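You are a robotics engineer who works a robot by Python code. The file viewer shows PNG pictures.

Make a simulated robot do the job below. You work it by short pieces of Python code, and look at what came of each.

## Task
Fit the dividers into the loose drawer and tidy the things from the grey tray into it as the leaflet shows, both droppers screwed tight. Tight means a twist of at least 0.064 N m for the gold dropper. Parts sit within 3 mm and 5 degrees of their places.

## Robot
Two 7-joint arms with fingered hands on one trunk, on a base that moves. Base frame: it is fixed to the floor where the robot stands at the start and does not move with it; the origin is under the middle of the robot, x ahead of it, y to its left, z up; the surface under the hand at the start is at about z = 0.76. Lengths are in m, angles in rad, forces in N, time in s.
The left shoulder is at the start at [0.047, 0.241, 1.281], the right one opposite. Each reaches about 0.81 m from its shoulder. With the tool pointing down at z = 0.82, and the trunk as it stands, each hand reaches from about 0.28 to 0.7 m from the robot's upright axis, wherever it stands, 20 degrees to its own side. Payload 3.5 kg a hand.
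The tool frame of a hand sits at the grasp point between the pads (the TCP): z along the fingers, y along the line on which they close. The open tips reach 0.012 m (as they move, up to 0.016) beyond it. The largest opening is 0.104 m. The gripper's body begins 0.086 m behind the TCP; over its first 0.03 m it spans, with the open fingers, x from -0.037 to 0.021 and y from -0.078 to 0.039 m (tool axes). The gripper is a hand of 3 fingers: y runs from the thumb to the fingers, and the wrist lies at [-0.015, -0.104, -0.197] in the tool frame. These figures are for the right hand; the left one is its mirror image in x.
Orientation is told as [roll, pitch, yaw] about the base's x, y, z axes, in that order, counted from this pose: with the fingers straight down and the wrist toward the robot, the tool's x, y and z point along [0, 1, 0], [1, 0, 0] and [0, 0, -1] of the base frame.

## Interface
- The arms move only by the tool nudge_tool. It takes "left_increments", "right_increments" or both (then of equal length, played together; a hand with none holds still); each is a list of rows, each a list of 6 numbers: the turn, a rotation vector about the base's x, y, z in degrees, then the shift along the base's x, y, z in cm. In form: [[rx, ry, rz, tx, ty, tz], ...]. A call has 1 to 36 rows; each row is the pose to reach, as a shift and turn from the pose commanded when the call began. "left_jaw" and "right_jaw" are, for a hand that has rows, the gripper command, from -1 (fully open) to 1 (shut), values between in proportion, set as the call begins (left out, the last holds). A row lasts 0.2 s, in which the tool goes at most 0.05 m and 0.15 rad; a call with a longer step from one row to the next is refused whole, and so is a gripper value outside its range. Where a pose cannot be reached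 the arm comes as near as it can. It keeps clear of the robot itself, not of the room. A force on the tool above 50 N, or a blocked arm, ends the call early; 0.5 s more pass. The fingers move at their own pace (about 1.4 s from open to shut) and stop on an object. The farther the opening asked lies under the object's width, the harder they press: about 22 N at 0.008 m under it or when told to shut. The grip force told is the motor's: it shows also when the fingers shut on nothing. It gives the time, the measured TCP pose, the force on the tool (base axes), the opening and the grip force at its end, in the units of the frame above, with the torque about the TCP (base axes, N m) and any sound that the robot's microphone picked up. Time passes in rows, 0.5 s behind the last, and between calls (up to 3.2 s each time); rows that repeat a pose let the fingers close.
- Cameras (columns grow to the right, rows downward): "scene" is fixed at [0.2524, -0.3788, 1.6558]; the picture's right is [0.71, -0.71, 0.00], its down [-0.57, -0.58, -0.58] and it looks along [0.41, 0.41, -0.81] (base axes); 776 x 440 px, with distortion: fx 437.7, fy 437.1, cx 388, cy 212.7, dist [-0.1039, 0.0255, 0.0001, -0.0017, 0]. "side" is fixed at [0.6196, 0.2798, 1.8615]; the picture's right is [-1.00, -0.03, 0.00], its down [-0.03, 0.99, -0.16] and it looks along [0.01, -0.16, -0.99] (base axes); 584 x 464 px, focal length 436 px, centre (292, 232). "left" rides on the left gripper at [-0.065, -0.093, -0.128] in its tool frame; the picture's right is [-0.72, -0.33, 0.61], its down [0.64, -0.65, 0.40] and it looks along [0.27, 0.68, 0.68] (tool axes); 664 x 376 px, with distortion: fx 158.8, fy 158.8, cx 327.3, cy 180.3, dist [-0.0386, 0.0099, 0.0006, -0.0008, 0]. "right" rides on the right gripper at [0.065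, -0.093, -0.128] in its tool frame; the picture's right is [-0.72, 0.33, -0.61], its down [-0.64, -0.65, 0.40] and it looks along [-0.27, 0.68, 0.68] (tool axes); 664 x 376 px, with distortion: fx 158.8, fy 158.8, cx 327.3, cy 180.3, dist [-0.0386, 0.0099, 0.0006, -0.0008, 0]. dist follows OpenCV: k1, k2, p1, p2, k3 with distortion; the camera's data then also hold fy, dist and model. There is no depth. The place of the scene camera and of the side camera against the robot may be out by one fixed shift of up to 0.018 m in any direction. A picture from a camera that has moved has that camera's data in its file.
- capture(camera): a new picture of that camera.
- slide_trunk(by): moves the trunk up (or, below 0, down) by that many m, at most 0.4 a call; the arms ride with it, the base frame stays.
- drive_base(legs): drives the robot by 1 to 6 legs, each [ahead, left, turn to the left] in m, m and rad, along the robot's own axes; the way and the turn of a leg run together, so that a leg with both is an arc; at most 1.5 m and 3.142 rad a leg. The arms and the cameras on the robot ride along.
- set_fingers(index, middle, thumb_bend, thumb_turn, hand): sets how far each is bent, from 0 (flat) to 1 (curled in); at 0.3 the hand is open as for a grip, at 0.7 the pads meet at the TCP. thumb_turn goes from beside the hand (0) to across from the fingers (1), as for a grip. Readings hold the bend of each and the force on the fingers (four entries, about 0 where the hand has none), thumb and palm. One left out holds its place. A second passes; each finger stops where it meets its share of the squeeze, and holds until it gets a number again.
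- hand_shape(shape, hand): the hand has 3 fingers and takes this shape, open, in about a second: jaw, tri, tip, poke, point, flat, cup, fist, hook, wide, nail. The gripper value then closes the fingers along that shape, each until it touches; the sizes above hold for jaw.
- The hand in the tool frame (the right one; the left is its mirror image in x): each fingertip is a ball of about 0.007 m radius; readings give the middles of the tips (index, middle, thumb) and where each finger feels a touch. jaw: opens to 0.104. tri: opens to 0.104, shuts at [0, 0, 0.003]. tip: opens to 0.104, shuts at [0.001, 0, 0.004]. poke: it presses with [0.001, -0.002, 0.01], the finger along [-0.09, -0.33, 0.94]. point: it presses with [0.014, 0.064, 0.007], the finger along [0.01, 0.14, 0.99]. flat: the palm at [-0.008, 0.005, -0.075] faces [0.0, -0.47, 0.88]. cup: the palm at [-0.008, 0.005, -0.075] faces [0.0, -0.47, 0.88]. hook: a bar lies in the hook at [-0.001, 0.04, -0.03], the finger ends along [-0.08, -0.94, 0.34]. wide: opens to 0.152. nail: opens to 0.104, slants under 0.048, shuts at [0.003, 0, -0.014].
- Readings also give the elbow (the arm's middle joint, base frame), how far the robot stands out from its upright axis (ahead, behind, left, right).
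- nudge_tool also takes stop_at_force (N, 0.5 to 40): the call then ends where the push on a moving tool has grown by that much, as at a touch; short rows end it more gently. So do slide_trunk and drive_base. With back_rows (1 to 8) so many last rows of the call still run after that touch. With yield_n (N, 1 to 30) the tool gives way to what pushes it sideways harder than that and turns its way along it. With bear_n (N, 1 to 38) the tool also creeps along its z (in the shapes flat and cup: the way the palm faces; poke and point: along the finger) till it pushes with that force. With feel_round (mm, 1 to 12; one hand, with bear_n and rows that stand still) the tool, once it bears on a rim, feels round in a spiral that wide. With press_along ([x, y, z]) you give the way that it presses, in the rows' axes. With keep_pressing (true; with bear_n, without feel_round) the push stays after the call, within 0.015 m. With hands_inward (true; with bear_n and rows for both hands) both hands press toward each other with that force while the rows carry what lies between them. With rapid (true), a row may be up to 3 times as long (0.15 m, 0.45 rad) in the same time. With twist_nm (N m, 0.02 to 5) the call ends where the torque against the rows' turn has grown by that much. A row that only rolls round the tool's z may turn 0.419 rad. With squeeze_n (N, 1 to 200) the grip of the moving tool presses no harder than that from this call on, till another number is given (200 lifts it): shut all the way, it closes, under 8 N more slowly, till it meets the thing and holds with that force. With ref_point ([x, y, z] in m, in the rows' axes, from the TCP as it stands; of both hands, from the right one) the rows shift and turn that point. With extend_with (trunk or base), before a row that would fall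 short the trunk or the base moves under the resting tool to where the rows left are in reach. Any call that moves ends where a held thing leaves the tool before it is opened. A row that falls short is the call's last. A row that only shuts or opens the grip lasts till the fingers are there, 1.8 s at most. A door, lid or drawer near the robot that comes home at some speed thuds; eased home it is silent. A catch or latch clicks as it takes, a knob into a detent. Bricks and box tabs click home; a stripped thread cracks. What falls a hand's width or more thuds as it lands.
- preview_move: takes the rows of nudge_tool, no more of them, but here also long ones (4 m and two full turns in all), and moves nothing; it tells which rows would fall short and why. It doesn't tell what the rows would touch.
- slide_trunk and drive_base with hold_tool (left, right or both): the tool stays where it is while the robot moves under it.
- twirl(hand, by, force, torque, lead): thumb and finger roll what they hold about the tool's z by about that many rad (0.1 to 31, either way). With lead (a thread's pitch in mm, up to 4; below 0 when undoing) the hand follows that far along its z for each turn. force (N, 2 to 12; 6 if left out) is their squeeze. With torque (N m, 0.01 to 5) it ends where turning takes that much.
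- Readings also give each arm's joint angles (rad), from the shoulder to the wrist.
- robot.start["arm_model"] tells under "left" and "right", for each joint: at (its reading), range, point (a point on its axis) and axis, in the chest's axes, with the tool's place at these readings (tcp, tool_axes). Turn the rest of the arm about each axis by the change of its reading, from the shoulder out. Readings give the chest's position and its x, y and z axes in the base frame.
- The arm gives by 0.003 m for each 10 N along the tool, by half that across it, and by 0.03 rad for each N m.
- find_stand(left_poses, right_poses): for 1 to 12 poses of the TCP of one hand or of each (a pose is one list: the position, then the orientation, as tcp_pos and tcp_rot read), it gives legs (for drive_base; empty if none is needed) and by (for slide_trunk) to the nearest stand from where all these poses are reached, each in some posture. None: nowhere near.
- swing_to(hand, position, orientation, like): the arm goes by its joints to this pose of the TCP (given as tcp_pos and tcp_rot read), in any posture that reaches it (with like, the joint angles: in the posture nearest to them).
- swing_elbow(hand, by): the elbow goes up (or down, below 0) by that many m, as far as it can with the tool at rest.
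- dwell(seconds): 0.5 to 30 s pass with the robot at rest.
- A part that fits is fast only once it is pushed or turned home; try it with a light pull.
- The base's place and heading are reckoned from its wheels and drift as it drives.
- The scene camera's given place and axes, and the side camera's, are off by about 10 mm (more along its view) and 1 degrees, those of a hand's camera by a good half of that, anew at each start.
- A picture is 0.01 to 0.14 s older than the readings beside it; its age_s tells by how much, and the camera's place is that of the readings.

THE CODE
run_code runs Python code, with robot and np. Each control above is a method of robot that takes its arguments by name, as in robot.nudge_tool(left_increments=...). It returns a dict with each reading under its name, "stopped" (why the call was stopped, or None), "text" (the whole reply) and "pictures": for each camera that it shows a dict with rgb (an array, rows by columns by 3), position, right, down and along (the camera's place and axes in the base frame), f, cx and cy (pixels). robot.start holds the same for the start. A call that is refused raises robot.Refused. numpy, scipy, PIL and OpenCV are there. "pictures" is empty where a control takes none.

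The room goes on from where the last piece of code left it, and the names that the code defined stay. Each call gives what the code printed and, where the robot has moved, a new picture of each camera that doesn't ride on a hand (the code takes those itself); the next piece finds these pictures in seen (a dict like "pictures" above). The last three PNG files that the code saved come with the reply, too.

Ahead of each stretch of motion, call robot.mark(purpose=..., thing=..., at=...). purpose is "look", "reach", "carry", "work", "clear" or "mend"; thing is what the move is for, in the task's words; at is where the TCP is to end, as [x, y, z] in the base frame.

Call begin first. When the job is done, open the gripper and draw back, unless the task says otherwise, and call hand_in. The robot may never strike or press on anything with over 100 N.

Request:
begin()

```text
The code runs in /workdir/runs/start0.
t: 0.0
left_tcp_pos: [0.4563, 0.26, 1.0647]
left_tcp_rot: [0.0, 0.001, 0.001]
left_wrist_force: [0.2, -0.6, -0.8]
left_moment: [-0.02, -0.02, 0.07]
left_grip_width: 0.1036
left_grasp_force: 0.0
left_shape: jaw
left_bend: [0.3, 0.3, 0.3, 0.97]
left_finger forces: [0.0, 0.1, 0.1, 0.0, 0.1, 0.1]
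left_fingertips: [[-0.0057, 0.0581, 0.0031], [0.0103, 0.0591, 0.004], [-0.0005, -0.0586, 0.0018]]
left_joint angles: [0.543, 0.461, -0.141, 2.231, 0.452, -1.932, 0.41]
left_elbow: [0.194, 0.3702, 1.0512]
right_tcp_pos: [0.4381, -0.176, 1.0438]
right_tcp_rot: [0.001, -0.001, -0.001]
right_wrist_force: [0.7, -0.3, 0.3]
right_moment: [0.02, 0.0, 0.01]
right_grip_width: 0.1036
right_grasp_force: 0.1
right_shape: jaw
right_bend: [0.3, 0.3, 0.3, 0.97]
right_finger forces: [0.0, 0.0, 0.1, 0.0, 0.1, 0.0]
right_fingertips: [[0.0067, 0.0582, 0.0031], [-0.0112, 0.0589, 0.0044], [0.0001, -0.0594, 0.0015]]
right_joint angles: [0.433, -0.084, -0.14, 2.29, -0.133, -2.011, 0.054]
right_elbow: [0.1781, -0.2066, 1.0099]
trunk travel left (down, up): [-0.376, 0.378]
robot x, y, heading: [0.0034, -0.001, -0.001]
stands out: [0.532, 0.24, 0.439, 0.297]
chest position: [0.0273, -0.0006, 1.2831]
chest axes: [[0.9972, 0.0, -0.0746], [0.0, 1.0, 0.0], [0.0746, 0.0, 0.9972]]
at 0 s; pictures: scene, side
```

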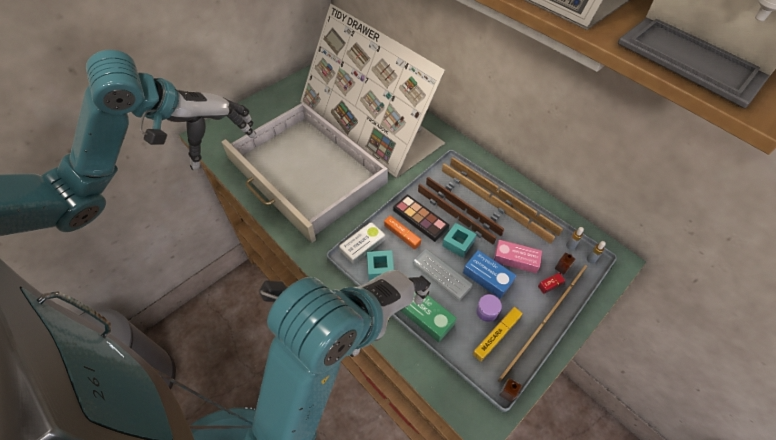

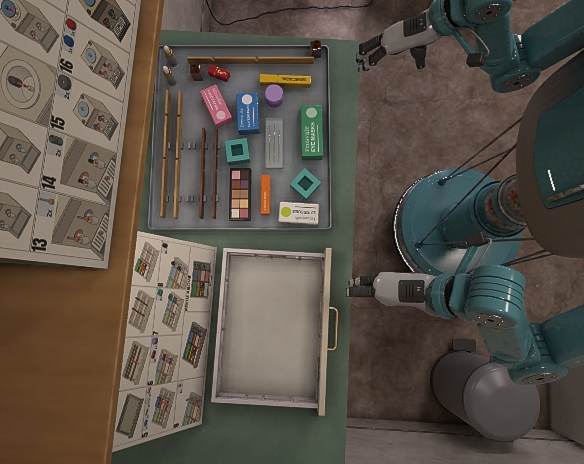

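```python
import cv2, json
from PIL import Image
print(robot.start.keys())
print(robot.start['arm_model'])
P={}
for c in ['scene','side','left','right']:
    r=robot.capture(camera=c)
    p=r['pictures'][c]
    P[c]=p
    print(c,{k:v for k,v in p.items() if k!='rgb'})
def sv(rgb,name,box=None,s=3):
    im=Image.fromarray(np.asarray(rgb).astype(np.uint8))
    if box: im=im.crop(box)
    im=im.resize((int(im.width*s),int(im.height*s)),Image.LANCZOS)
    im.save(name)
sv(P['left']['rgb'],'l.png',s=2)
sv(P['right']['rgb'],'r.png',s=2)
sv(P['scene']['rgb'],'s.png',(290,0,460,190),s=6)
```

```text
dict_keys(['stopped', 'text', 't', 'left_tcp_pos', 'left_tcp_rot', 'left_wrist_force', 'left_moment', 'left_grip_width', 'left_grasp_force', 'left_shape', 'left_bend', 'left_finger forces', 'left_fingertips', 'left_joint angles', 'left_elbow', 'right_tcp_pos', 'right_tcp_rot', 'right_wrist_force', 'right_moment', 'right_grip_width', 'right_grasp_force', 'right_shape', 'right_bend', 'right_finger forces', 'right_fingertips', 'right_joint angles', 'right_elbow', 'trunk travel left (down, up)', 'robot x, y, heading', 'stands out', 'chest position', 'chest axes', 'pictures', 'arm_model'])
{'left': {'at': [0.54332, 0.46024, -0.14224, 2.23088, 0.45117, -1.9326, 0.4098], 'range': [[-1.15192, 2.96706], [-0.40143, 2.56563], [-2.56563, 2.56563], [0.03491, 2.51327], [-2.86234, 2.86234], [-2.00713, 2.00713], [-3.00197, 3.00197]], 'point': [[0.02, 0.1735, 0.0], [0.02, 0.2405, 0.0], [0.0619, 0.2807, -0.0694], [0.185, 0.3708, -0.2181], [0.2476, 0.3455, -0.1534], [0.3254, 0.2749, 0.0041], [0.3617, 0.2749, -0.0372]], 'axis': [[0.0, -1.0, 0.0], [0.856, 0.0, 0.517], [-0.4633, -0.4441, 0.7669], [0.106, -0.8869, -0.4496], [-0.411, 0.3726, -0.832], [-0.2994, -0.9172, -0.2629], [-0.6598, 0.0, 0.7514]], 'slides':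 [False, False, False, False, False, False, False], 'tcp': [0.4443, 0.2598, -0.1847], 'tool_axes': [[0.0, 1.0, 0.0], [0.9972, 0.0, 0.0747], [0.0747, 0.0, -0.9972]]}, 'right': {'at': [0.43197, -0.0843, -0.13998, 2.28917, -0.13212, -2.0101, 0.05428], 'range': [[-1.15192, 2.96706], [-0.40143, 2.56563], [-2.56563, 2.56563], [0.03491, 2.51327], [-2.86234, 2.86234], [-2.00713, 2.00713], [-3.00197, 3.00197]], 'point': [[0.02, -0.1735, 0.0], [0.02, -0.2405, 0.0], [0.0578, -0.2329, -0.0819], [0.1715, -0.2111, -0.2607], [0.233, -0.2023, -0.1906], [0.3085, -0.193, -0.0173], [0.3448, -0.193, -0.0586]], 'axis': [[0.0, -1.0, 0.0], [-0.9081, 0.0, -0.4187], [0.4172, 0.0842, -0.9049], [0.1615, -0.9867, -0.0173], [0.3988, 0.0492, 0.9157], [0.0413, -0.9985, 0.0357], [0.6596, 0.0004, -0.7516]], 'slides': [False, False, False, False, False, False, False], 'tcp': [0.4273, -0.1778, -0.2062], 'tool_axes': [[-0.0005, 1.0, 0.0001], [0.9972, 0.0005, 0.0744], [0.0744, 0.0001, -0.9972]]}}
scene {'position': array([ 0.2524, -0.3788,  1.6558]), 'right': array([ 0.709 , -0.7053,  0.    ]), 'down': array([-0.5725, -0.5755, -0.584 ]), 'along': array([ 0.4119,  0.414 , -0.8117]), 'f': 437.7, 'cx': 388.0, 'cy': 212.7, 'fy': 437.1, 'dist': array([-1.039e-01,  2.550e-02,  1.000e-04, -1.700e-03,  0.000e+00]), 'model': 'radial', 'age_s': 0.04}
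side {'position': array([0.6196, 0.2798, 1.8615]), 'right': array([-0.9994, -0.0341,  0.    ]), 'down': array([-0.0337,  0.987 , -0.1571]), 'along': array([ 0.0054, -0.157 , -0.9876]), 'f': 436.5, 'cx': 292.0, 'cy': 232.0, 'age_s': 0.054}
left {'position': array([0.3627, 0.1946, 1.191 ]), 'right': array([-0.3245, -0.7197, -0.6137]), 'down': array([-0.6524,  0.6402, -0.4058]), 'along': array([ 0.6848,  0.2687, -0.6773]), 'f': 158.8, 'cx': 327.3, 'cy': 180.3, 'fy': 158.8, 'dist': array([-0.0386,  0.0099,  0.0006, -0.0008,  0.    ]), 'model': 'radial', 'age_s': 0.026}
right {'position': array([ 0.3455, -0.1122,  1.172 ]), 'right': array([ 0.328 , -0.7185,  0.6133]), 'down': array([-0.6522, -0.6419, -0.4032]), 'along': array([ 0.6834, -0.2677, -0.6792]), 'f': 158.8, 'cx': 327.3, 'cy': 180.3, 'fy': 158.8, 'dist': array([-0.0386,  0.0099,  0.0006, -0.0008,  0.    ]), 'model': 'radial', 'age_s': 0.016}
at 0 s; pictures: l.png, r.png, s.png
```

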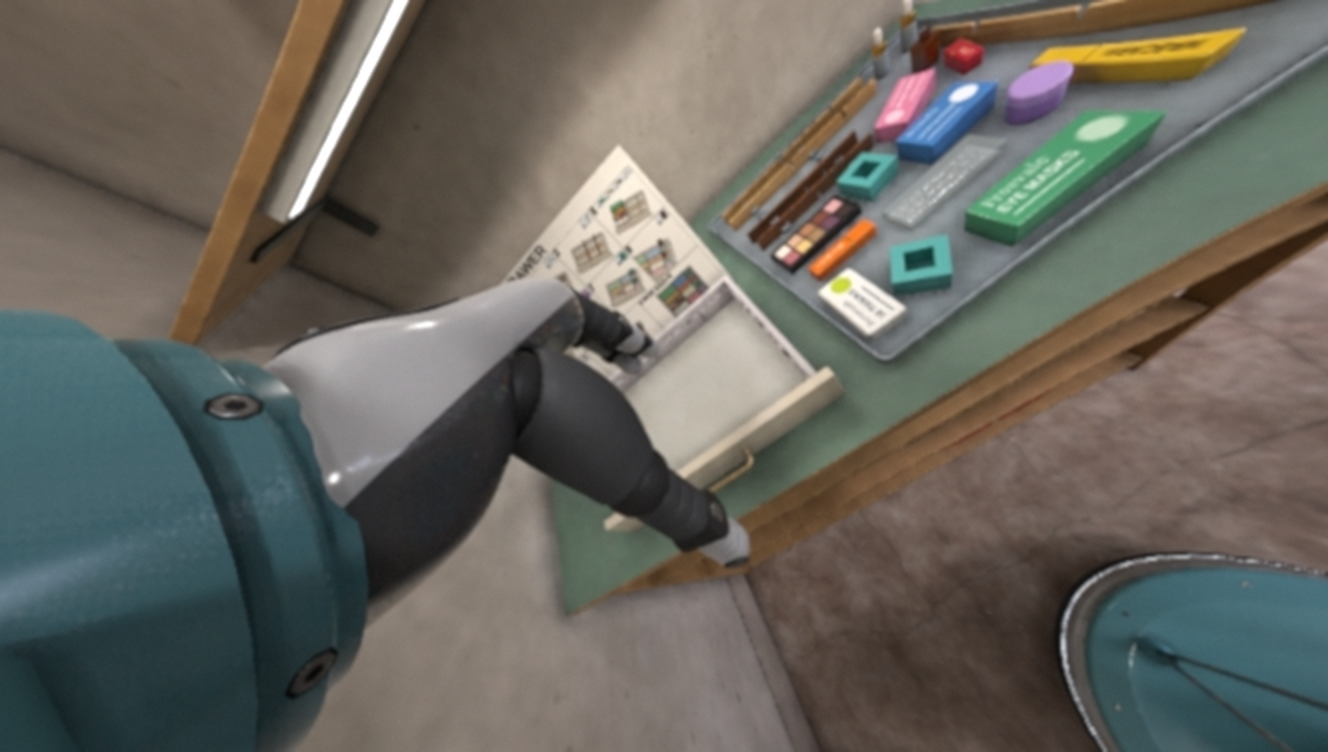

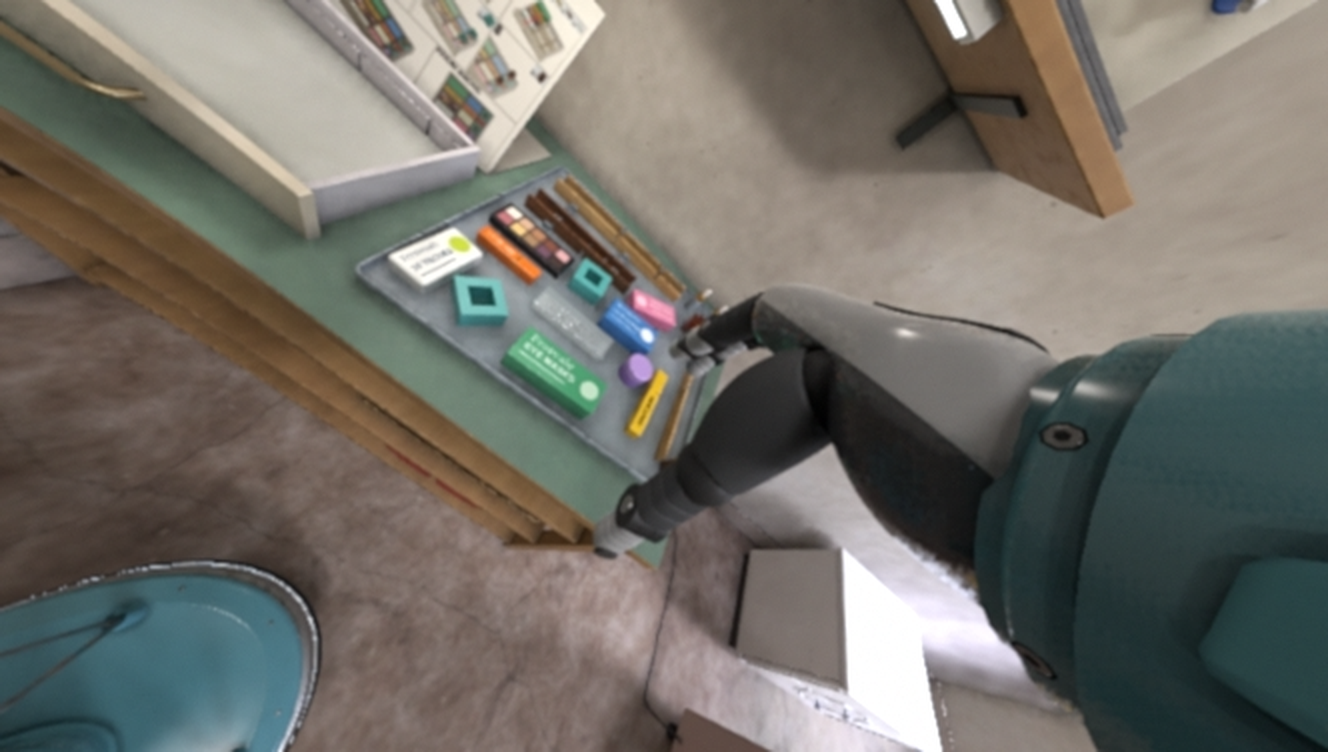

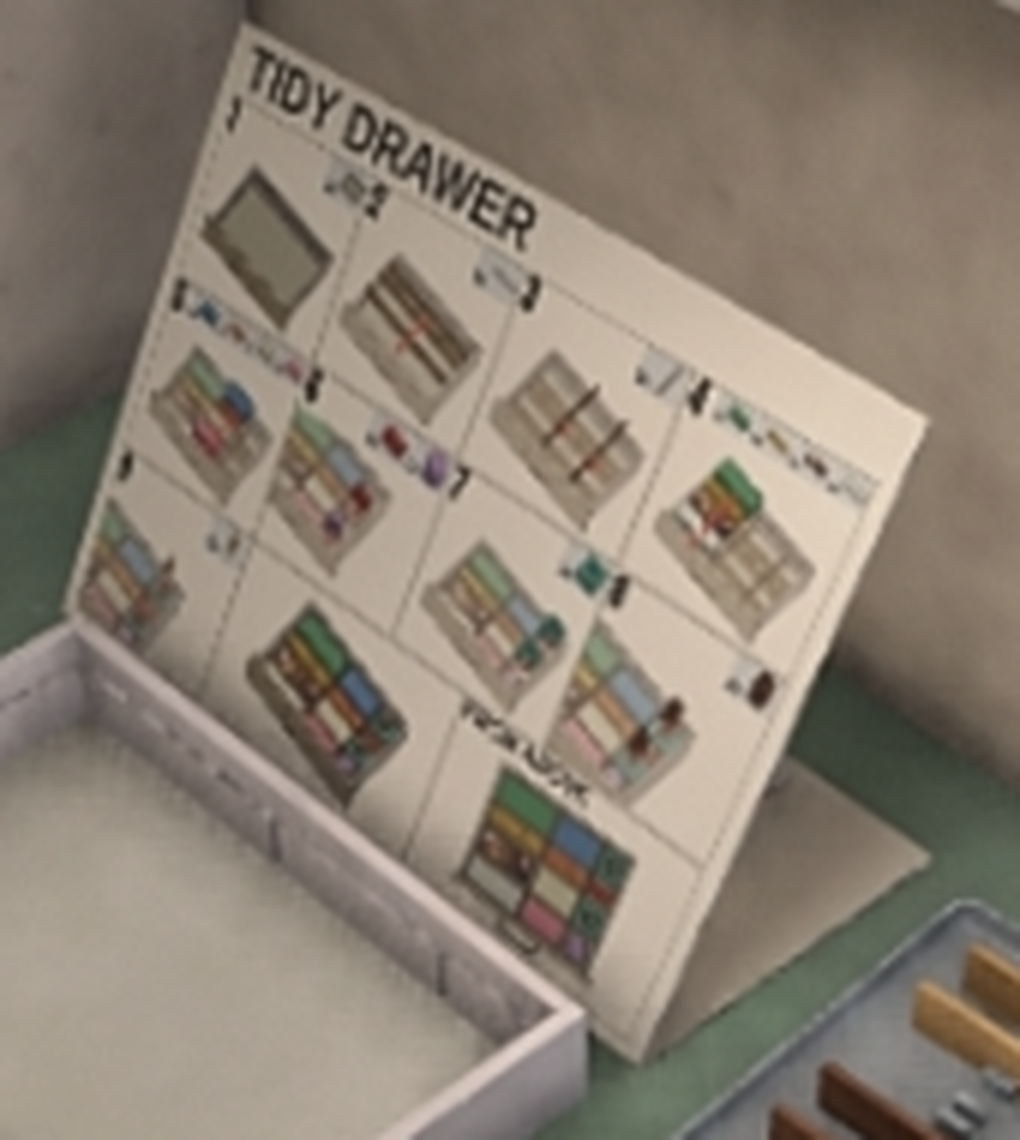

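```python
def avg(c,n=8):
    acc=[];p=None
    for i in range(n):
        p=robot.capture(camera=c)['pictures'][c]
        acc.append(np.asarray(p['rgb']).astype(float))
    q=dict(p);q['rgb']=np.mean(acc,0);q['std']=np.std(acc,0).mean()
    return q
A={c:avg(c) for c in ['scene','side']}
print(A['scene']['std'],A['side']['std'])
sv(A['side']['rgb'],'a.png',(140,30,345,240),s=6)
sv(A['side']['rgb'],'b.png',(105,225,345,460),s=5)
sv(A['scene']['rgb'],'c.png',(320,140,630,420),s=4.5)
```

```text
0.6908216616914584 0.6909184274037975
at 0 s; pictures: a.png, b.png, c.png
```

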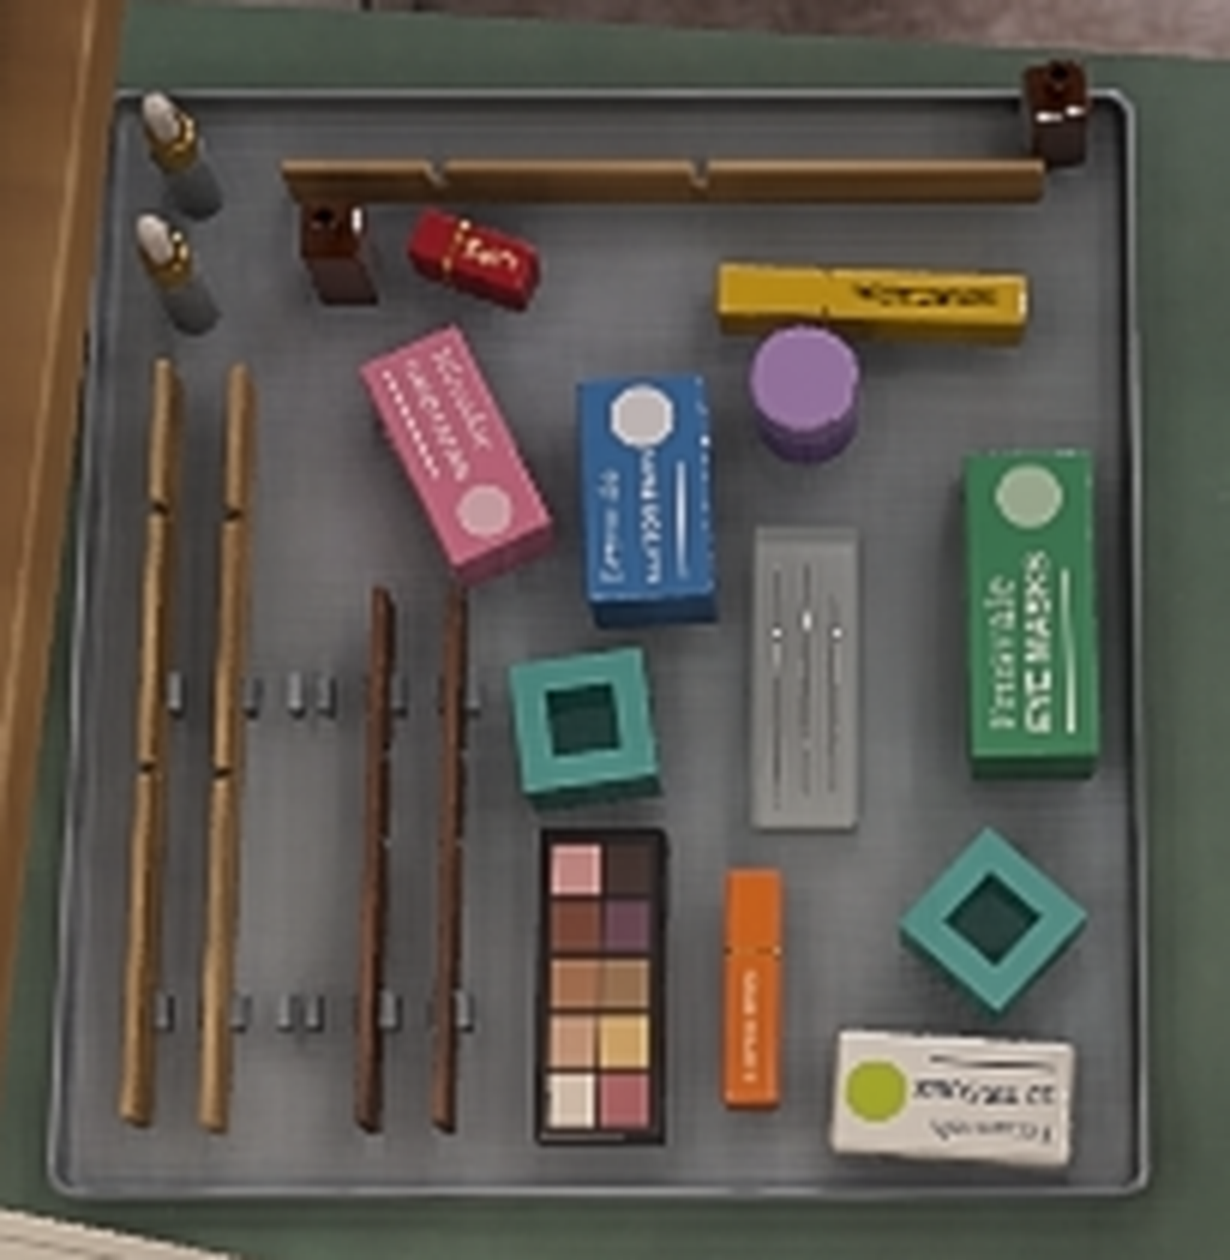

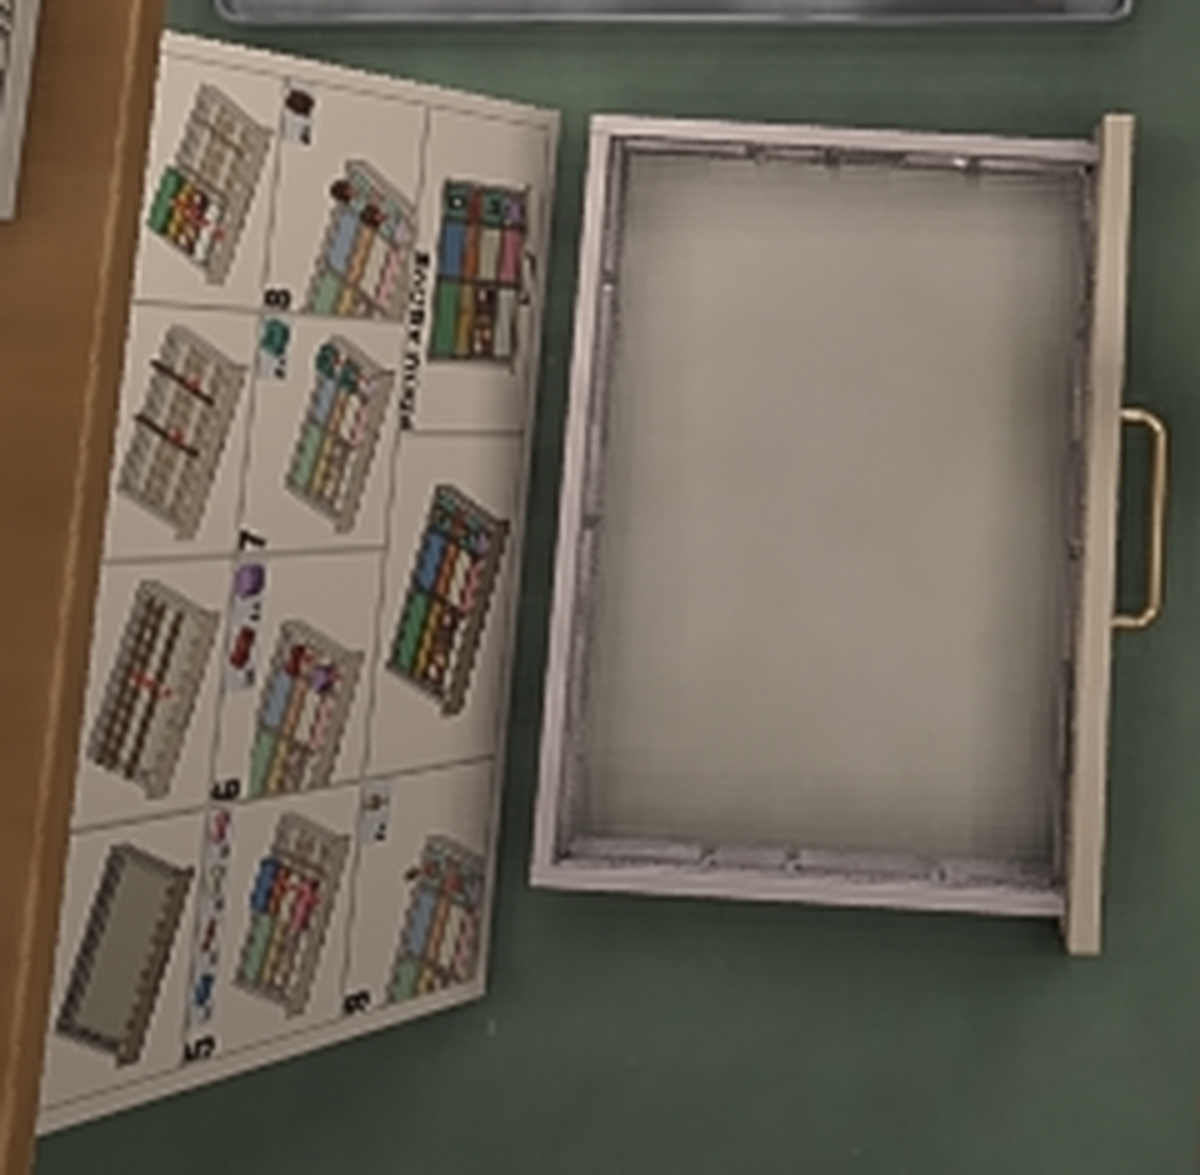

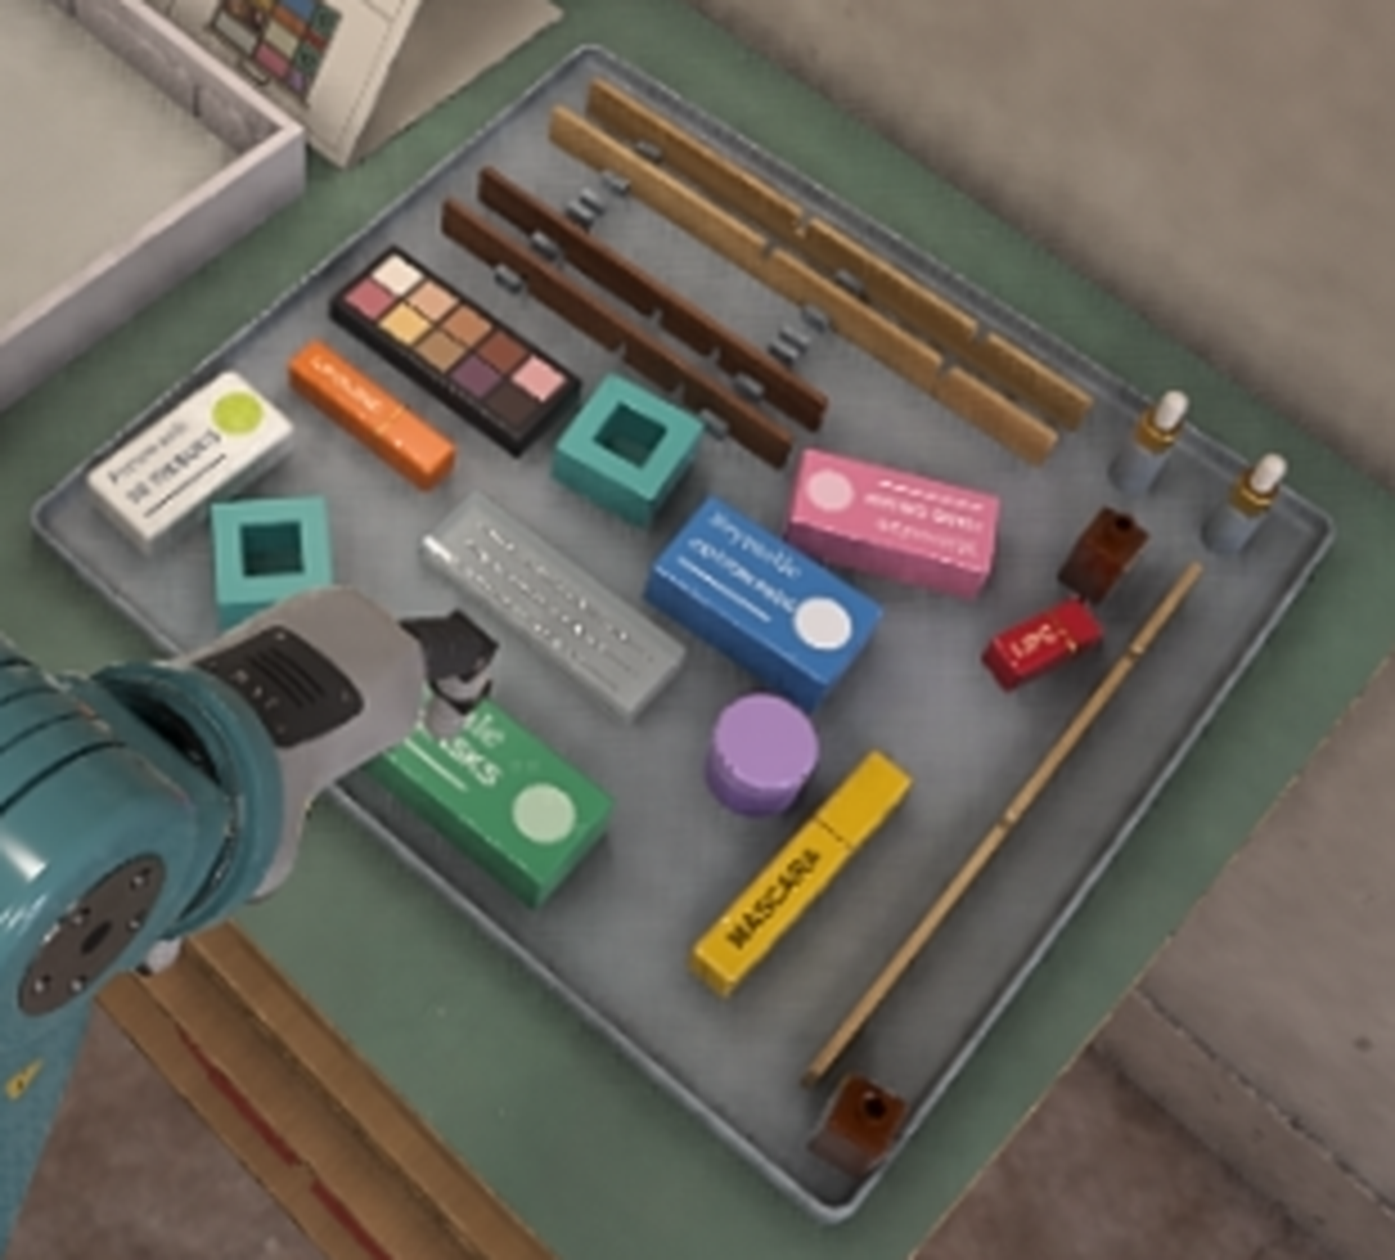

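```python
from scipy.spatial.transform import Rotation as Rot
from scipy.optimize import least_squares
from PIL import ImageDraw
np.set_printoptions(precision=4,suppress=True,linewidth=150)
def Kof(p): return np.array([[p['f'],0,p['cx']],[0,p.get('fy',p['f']),p['cy']],[0,0,1.]])
def Dof(p): return np.array(p.get('dist',np.zeros(5)),float)
def Rof(p):
    M=np.array([p['right'],p['down'],p['along']],float)
    U,S,V=np.linalg.svd(M); return U@V
def proj(p,X):
    X=np.atleast_2d(np.array(X,float))
    c=(X-p['position'])@Rof(p).T
    x=c[:,0]/c[:,2];y=c[:,1]/c[:,2];k1,k2,p1,p2,k3=Dof(p)
    r2=x*x+y*y;g=1+k1*r2+k2*r2*r2+k3*r2**3
    xd=x*g+2*p1*x*y+p2*(r2+2*x*x);yd=y*g+p1*(r2+2*y*y)+2*p2*x*y
    return np.stack([xd*p['f']+p['cx'],yd*p.get('fy',p['f'])+p['cy']],1)
def ray(p,uv):
    uv=np.atleast_2d(np.array(uv,float))
    xd=(uv[:,0]-p['cx'])/p['f'];yd=(uv[:,1]-p['cy'])/p.get('fy',p['f'])
    x=xd.copy();y=yd.copy();k1,k2,p1,p2,k3=Dof(p)
    for i in range(40):
        r2=x*x+y*y;g=1+k1*r2+k2*r2*r2+k3*r2**3
        x=(xd-(2*p1*x*y+p2*(r2+2*x*x)))/g;y=(yd-(p1*(r2+2*y*y)+2*p2*x*y))/g
    d=np.stack([x,y,np.ones_like(x)],1)@Rof(p)
    return d/np.linalg.norm(d,axis=1)[:,None]
def onz(p,uv,z):
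    d=ray(p,uv);t=(z-p['position'][2])/d[:,2]
    return p['position']+d*t[:,None]
def tri(obs):
    M=np.zeros((3,3));b=np.zeros(3)
    for p,uv in obs:
        d=ray(p,uv)[0];Q=np.eye(3)-np.outer(d,d);M+=Q;b+=Q@p['position']
    X=np.linalg.solve(M,b)
    return X,[ (proj(p,X)[0]-uv).round(1) for p,uv in obs]
# pixel convention: continuous coords, pixel i spans i..i+1 (crop coords / scale)
def zoom(p,name,box,s,grid=10,pts=None,gam=1.0,lines=None):
    a=np.clip(np.asarray(p['rgb'],float),0,255)
    if gam!=1: a=255*(a/255)**gam
    im=Image.fromarray(a.astype(np.uint8)).crop(box)
    im=im.resize((int(im.width*s),int(im.height*s)),Image.BICUBIC)
    d=ImageDraw.Draw(im)
    if grid:
        for x in range(-(-box[0]//grid)*grid,box[2],grid):
            d.line([((x-box[0])*s,0),((x-box[0])*s,8)],fill='yellow');d.text(((x-box[0])*s+2,8),str(x),fill='yellow')
        for y in range(-(-box[1]//grid)*grid,box[3],grid):
            d.line([(0,(y-box[1])*s),(8,(y-box[1])*s)],fill='yellow');d.text((10,(y-box[1])*s-4),str(y),fill='yellow')
    if pts is not None:
        for u,v in np.atleast_2d(pts):
            x=(u-box[0])*s;y=(v-box[1])*s
            d.line([(x-4,y),(x+4,y)],fill='cyan');d.line([(x,y-4),(x,y+4)],fill='cyan')
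    if lines is not None:
        for L in lines:
            d.line([((u-box[0])*s,(v-box[1])*s) for u,v in L],fill='cyan')
    im.save(name)
for c in ['left','right']: A[c]=avg(c)
zoom(A['scene'],'a.png',(210,90,400,250),7)
zoom(A['left'],'b.png',(240,60,440,280),6)
zoom(A['right'],'c.png',(140,0,380,250),5.5)
```

```text
at 0 s; pictures: a.png, b.png, c.png
```

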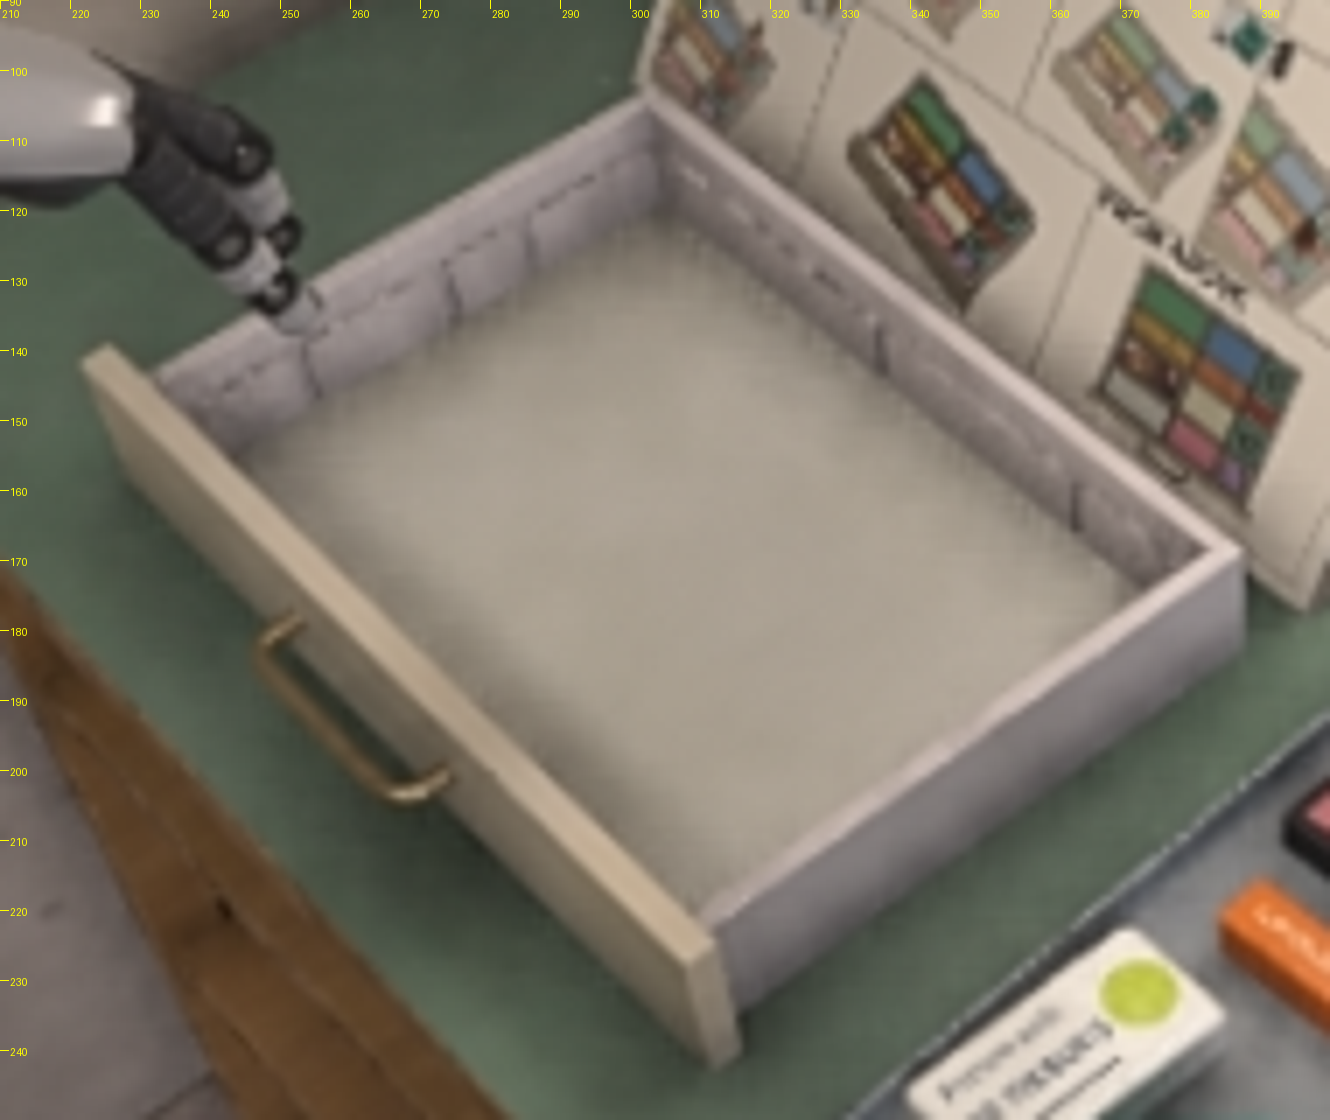

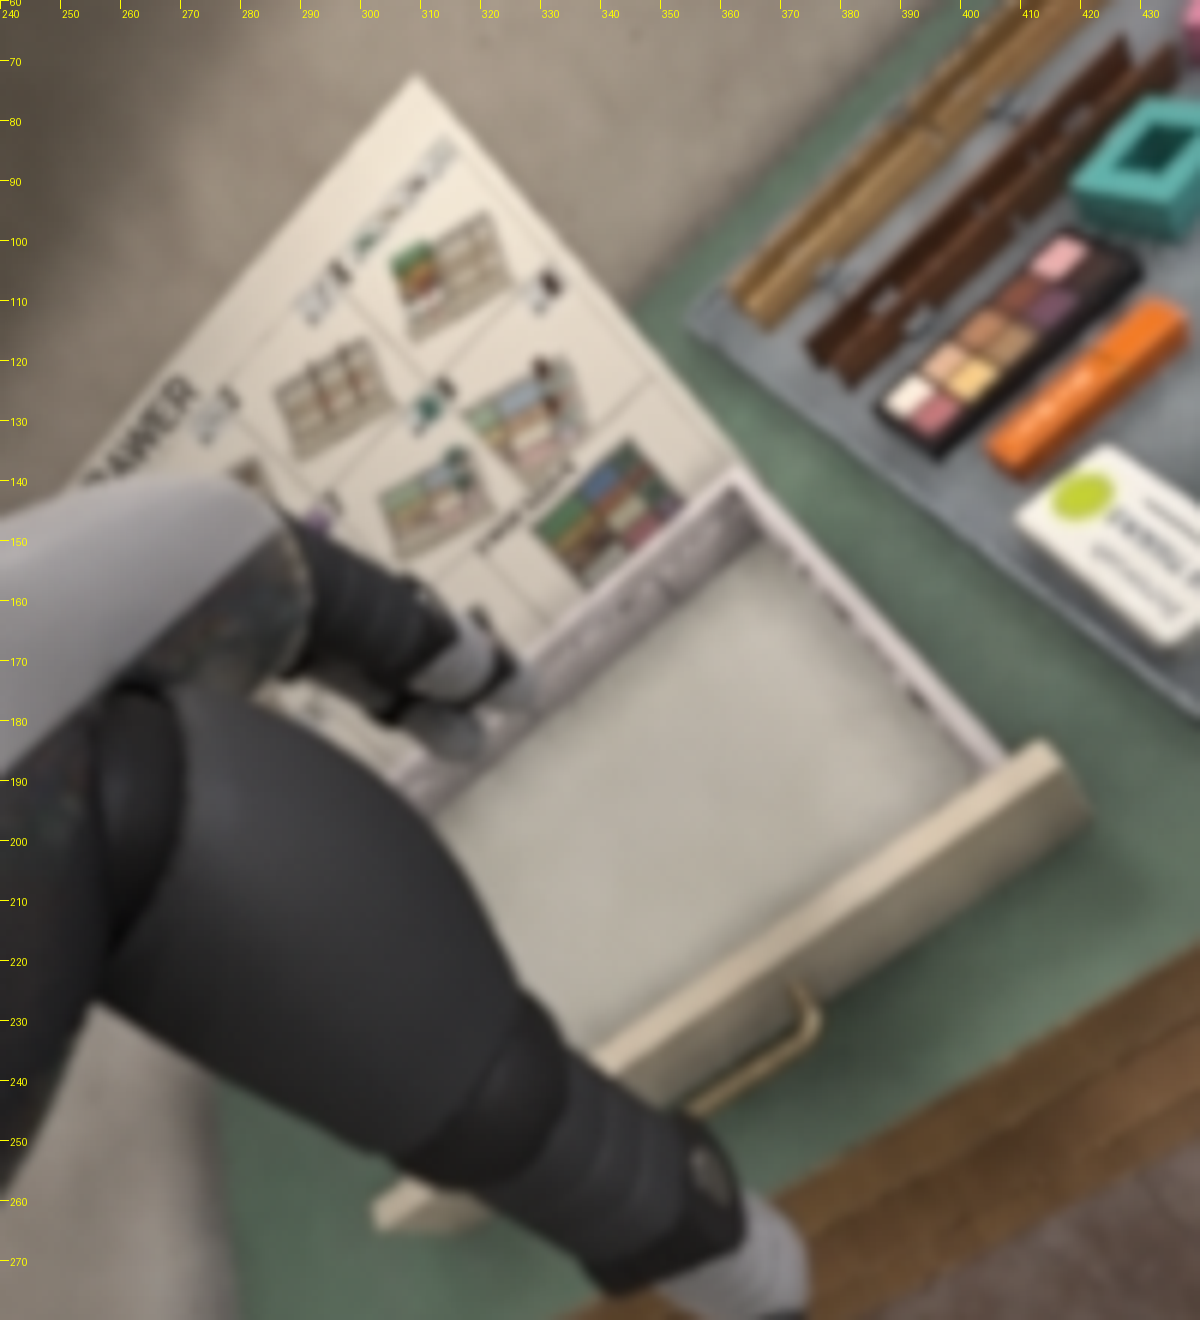

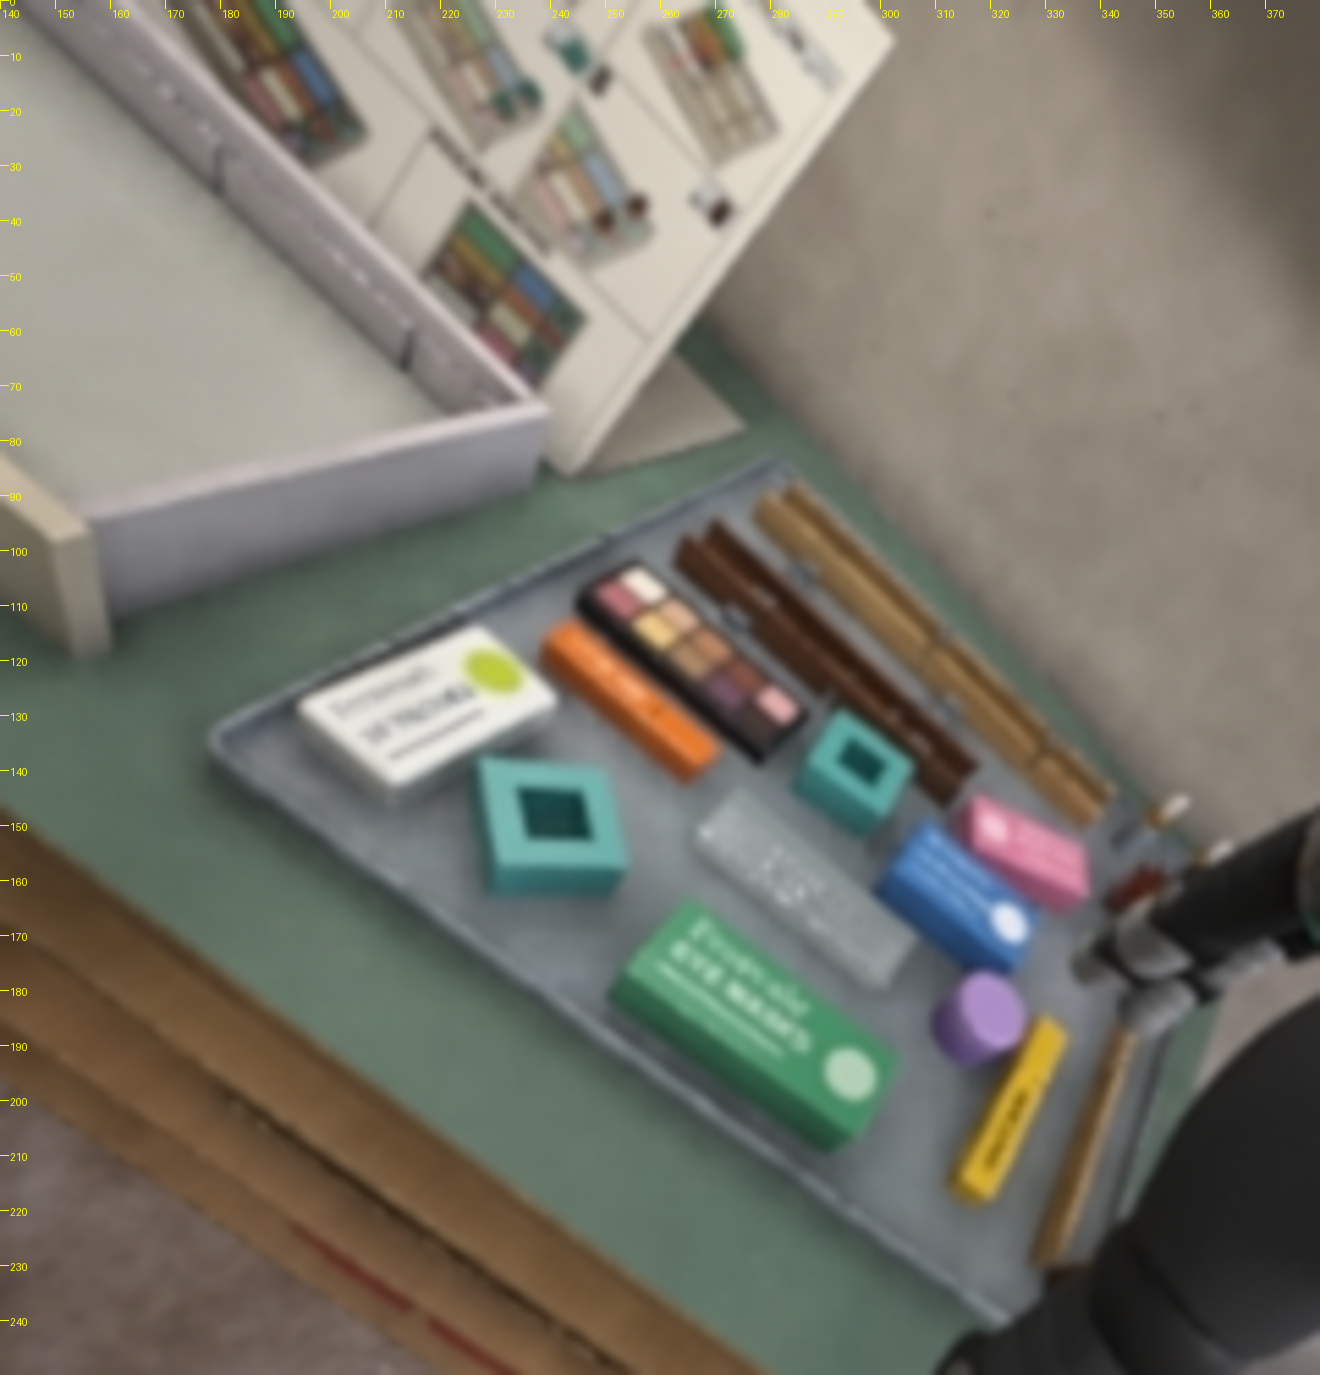

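```python
zoom(A['left'],'a.png',(400,0,664,190),5)
zoom(A['side'],'b.png',(200,235,360,425),7)
zoom(A['side'],'c.png',(335,0,475,320),4)
```

```text
at 0 s; pictures: a.png, b.png, c.png
```

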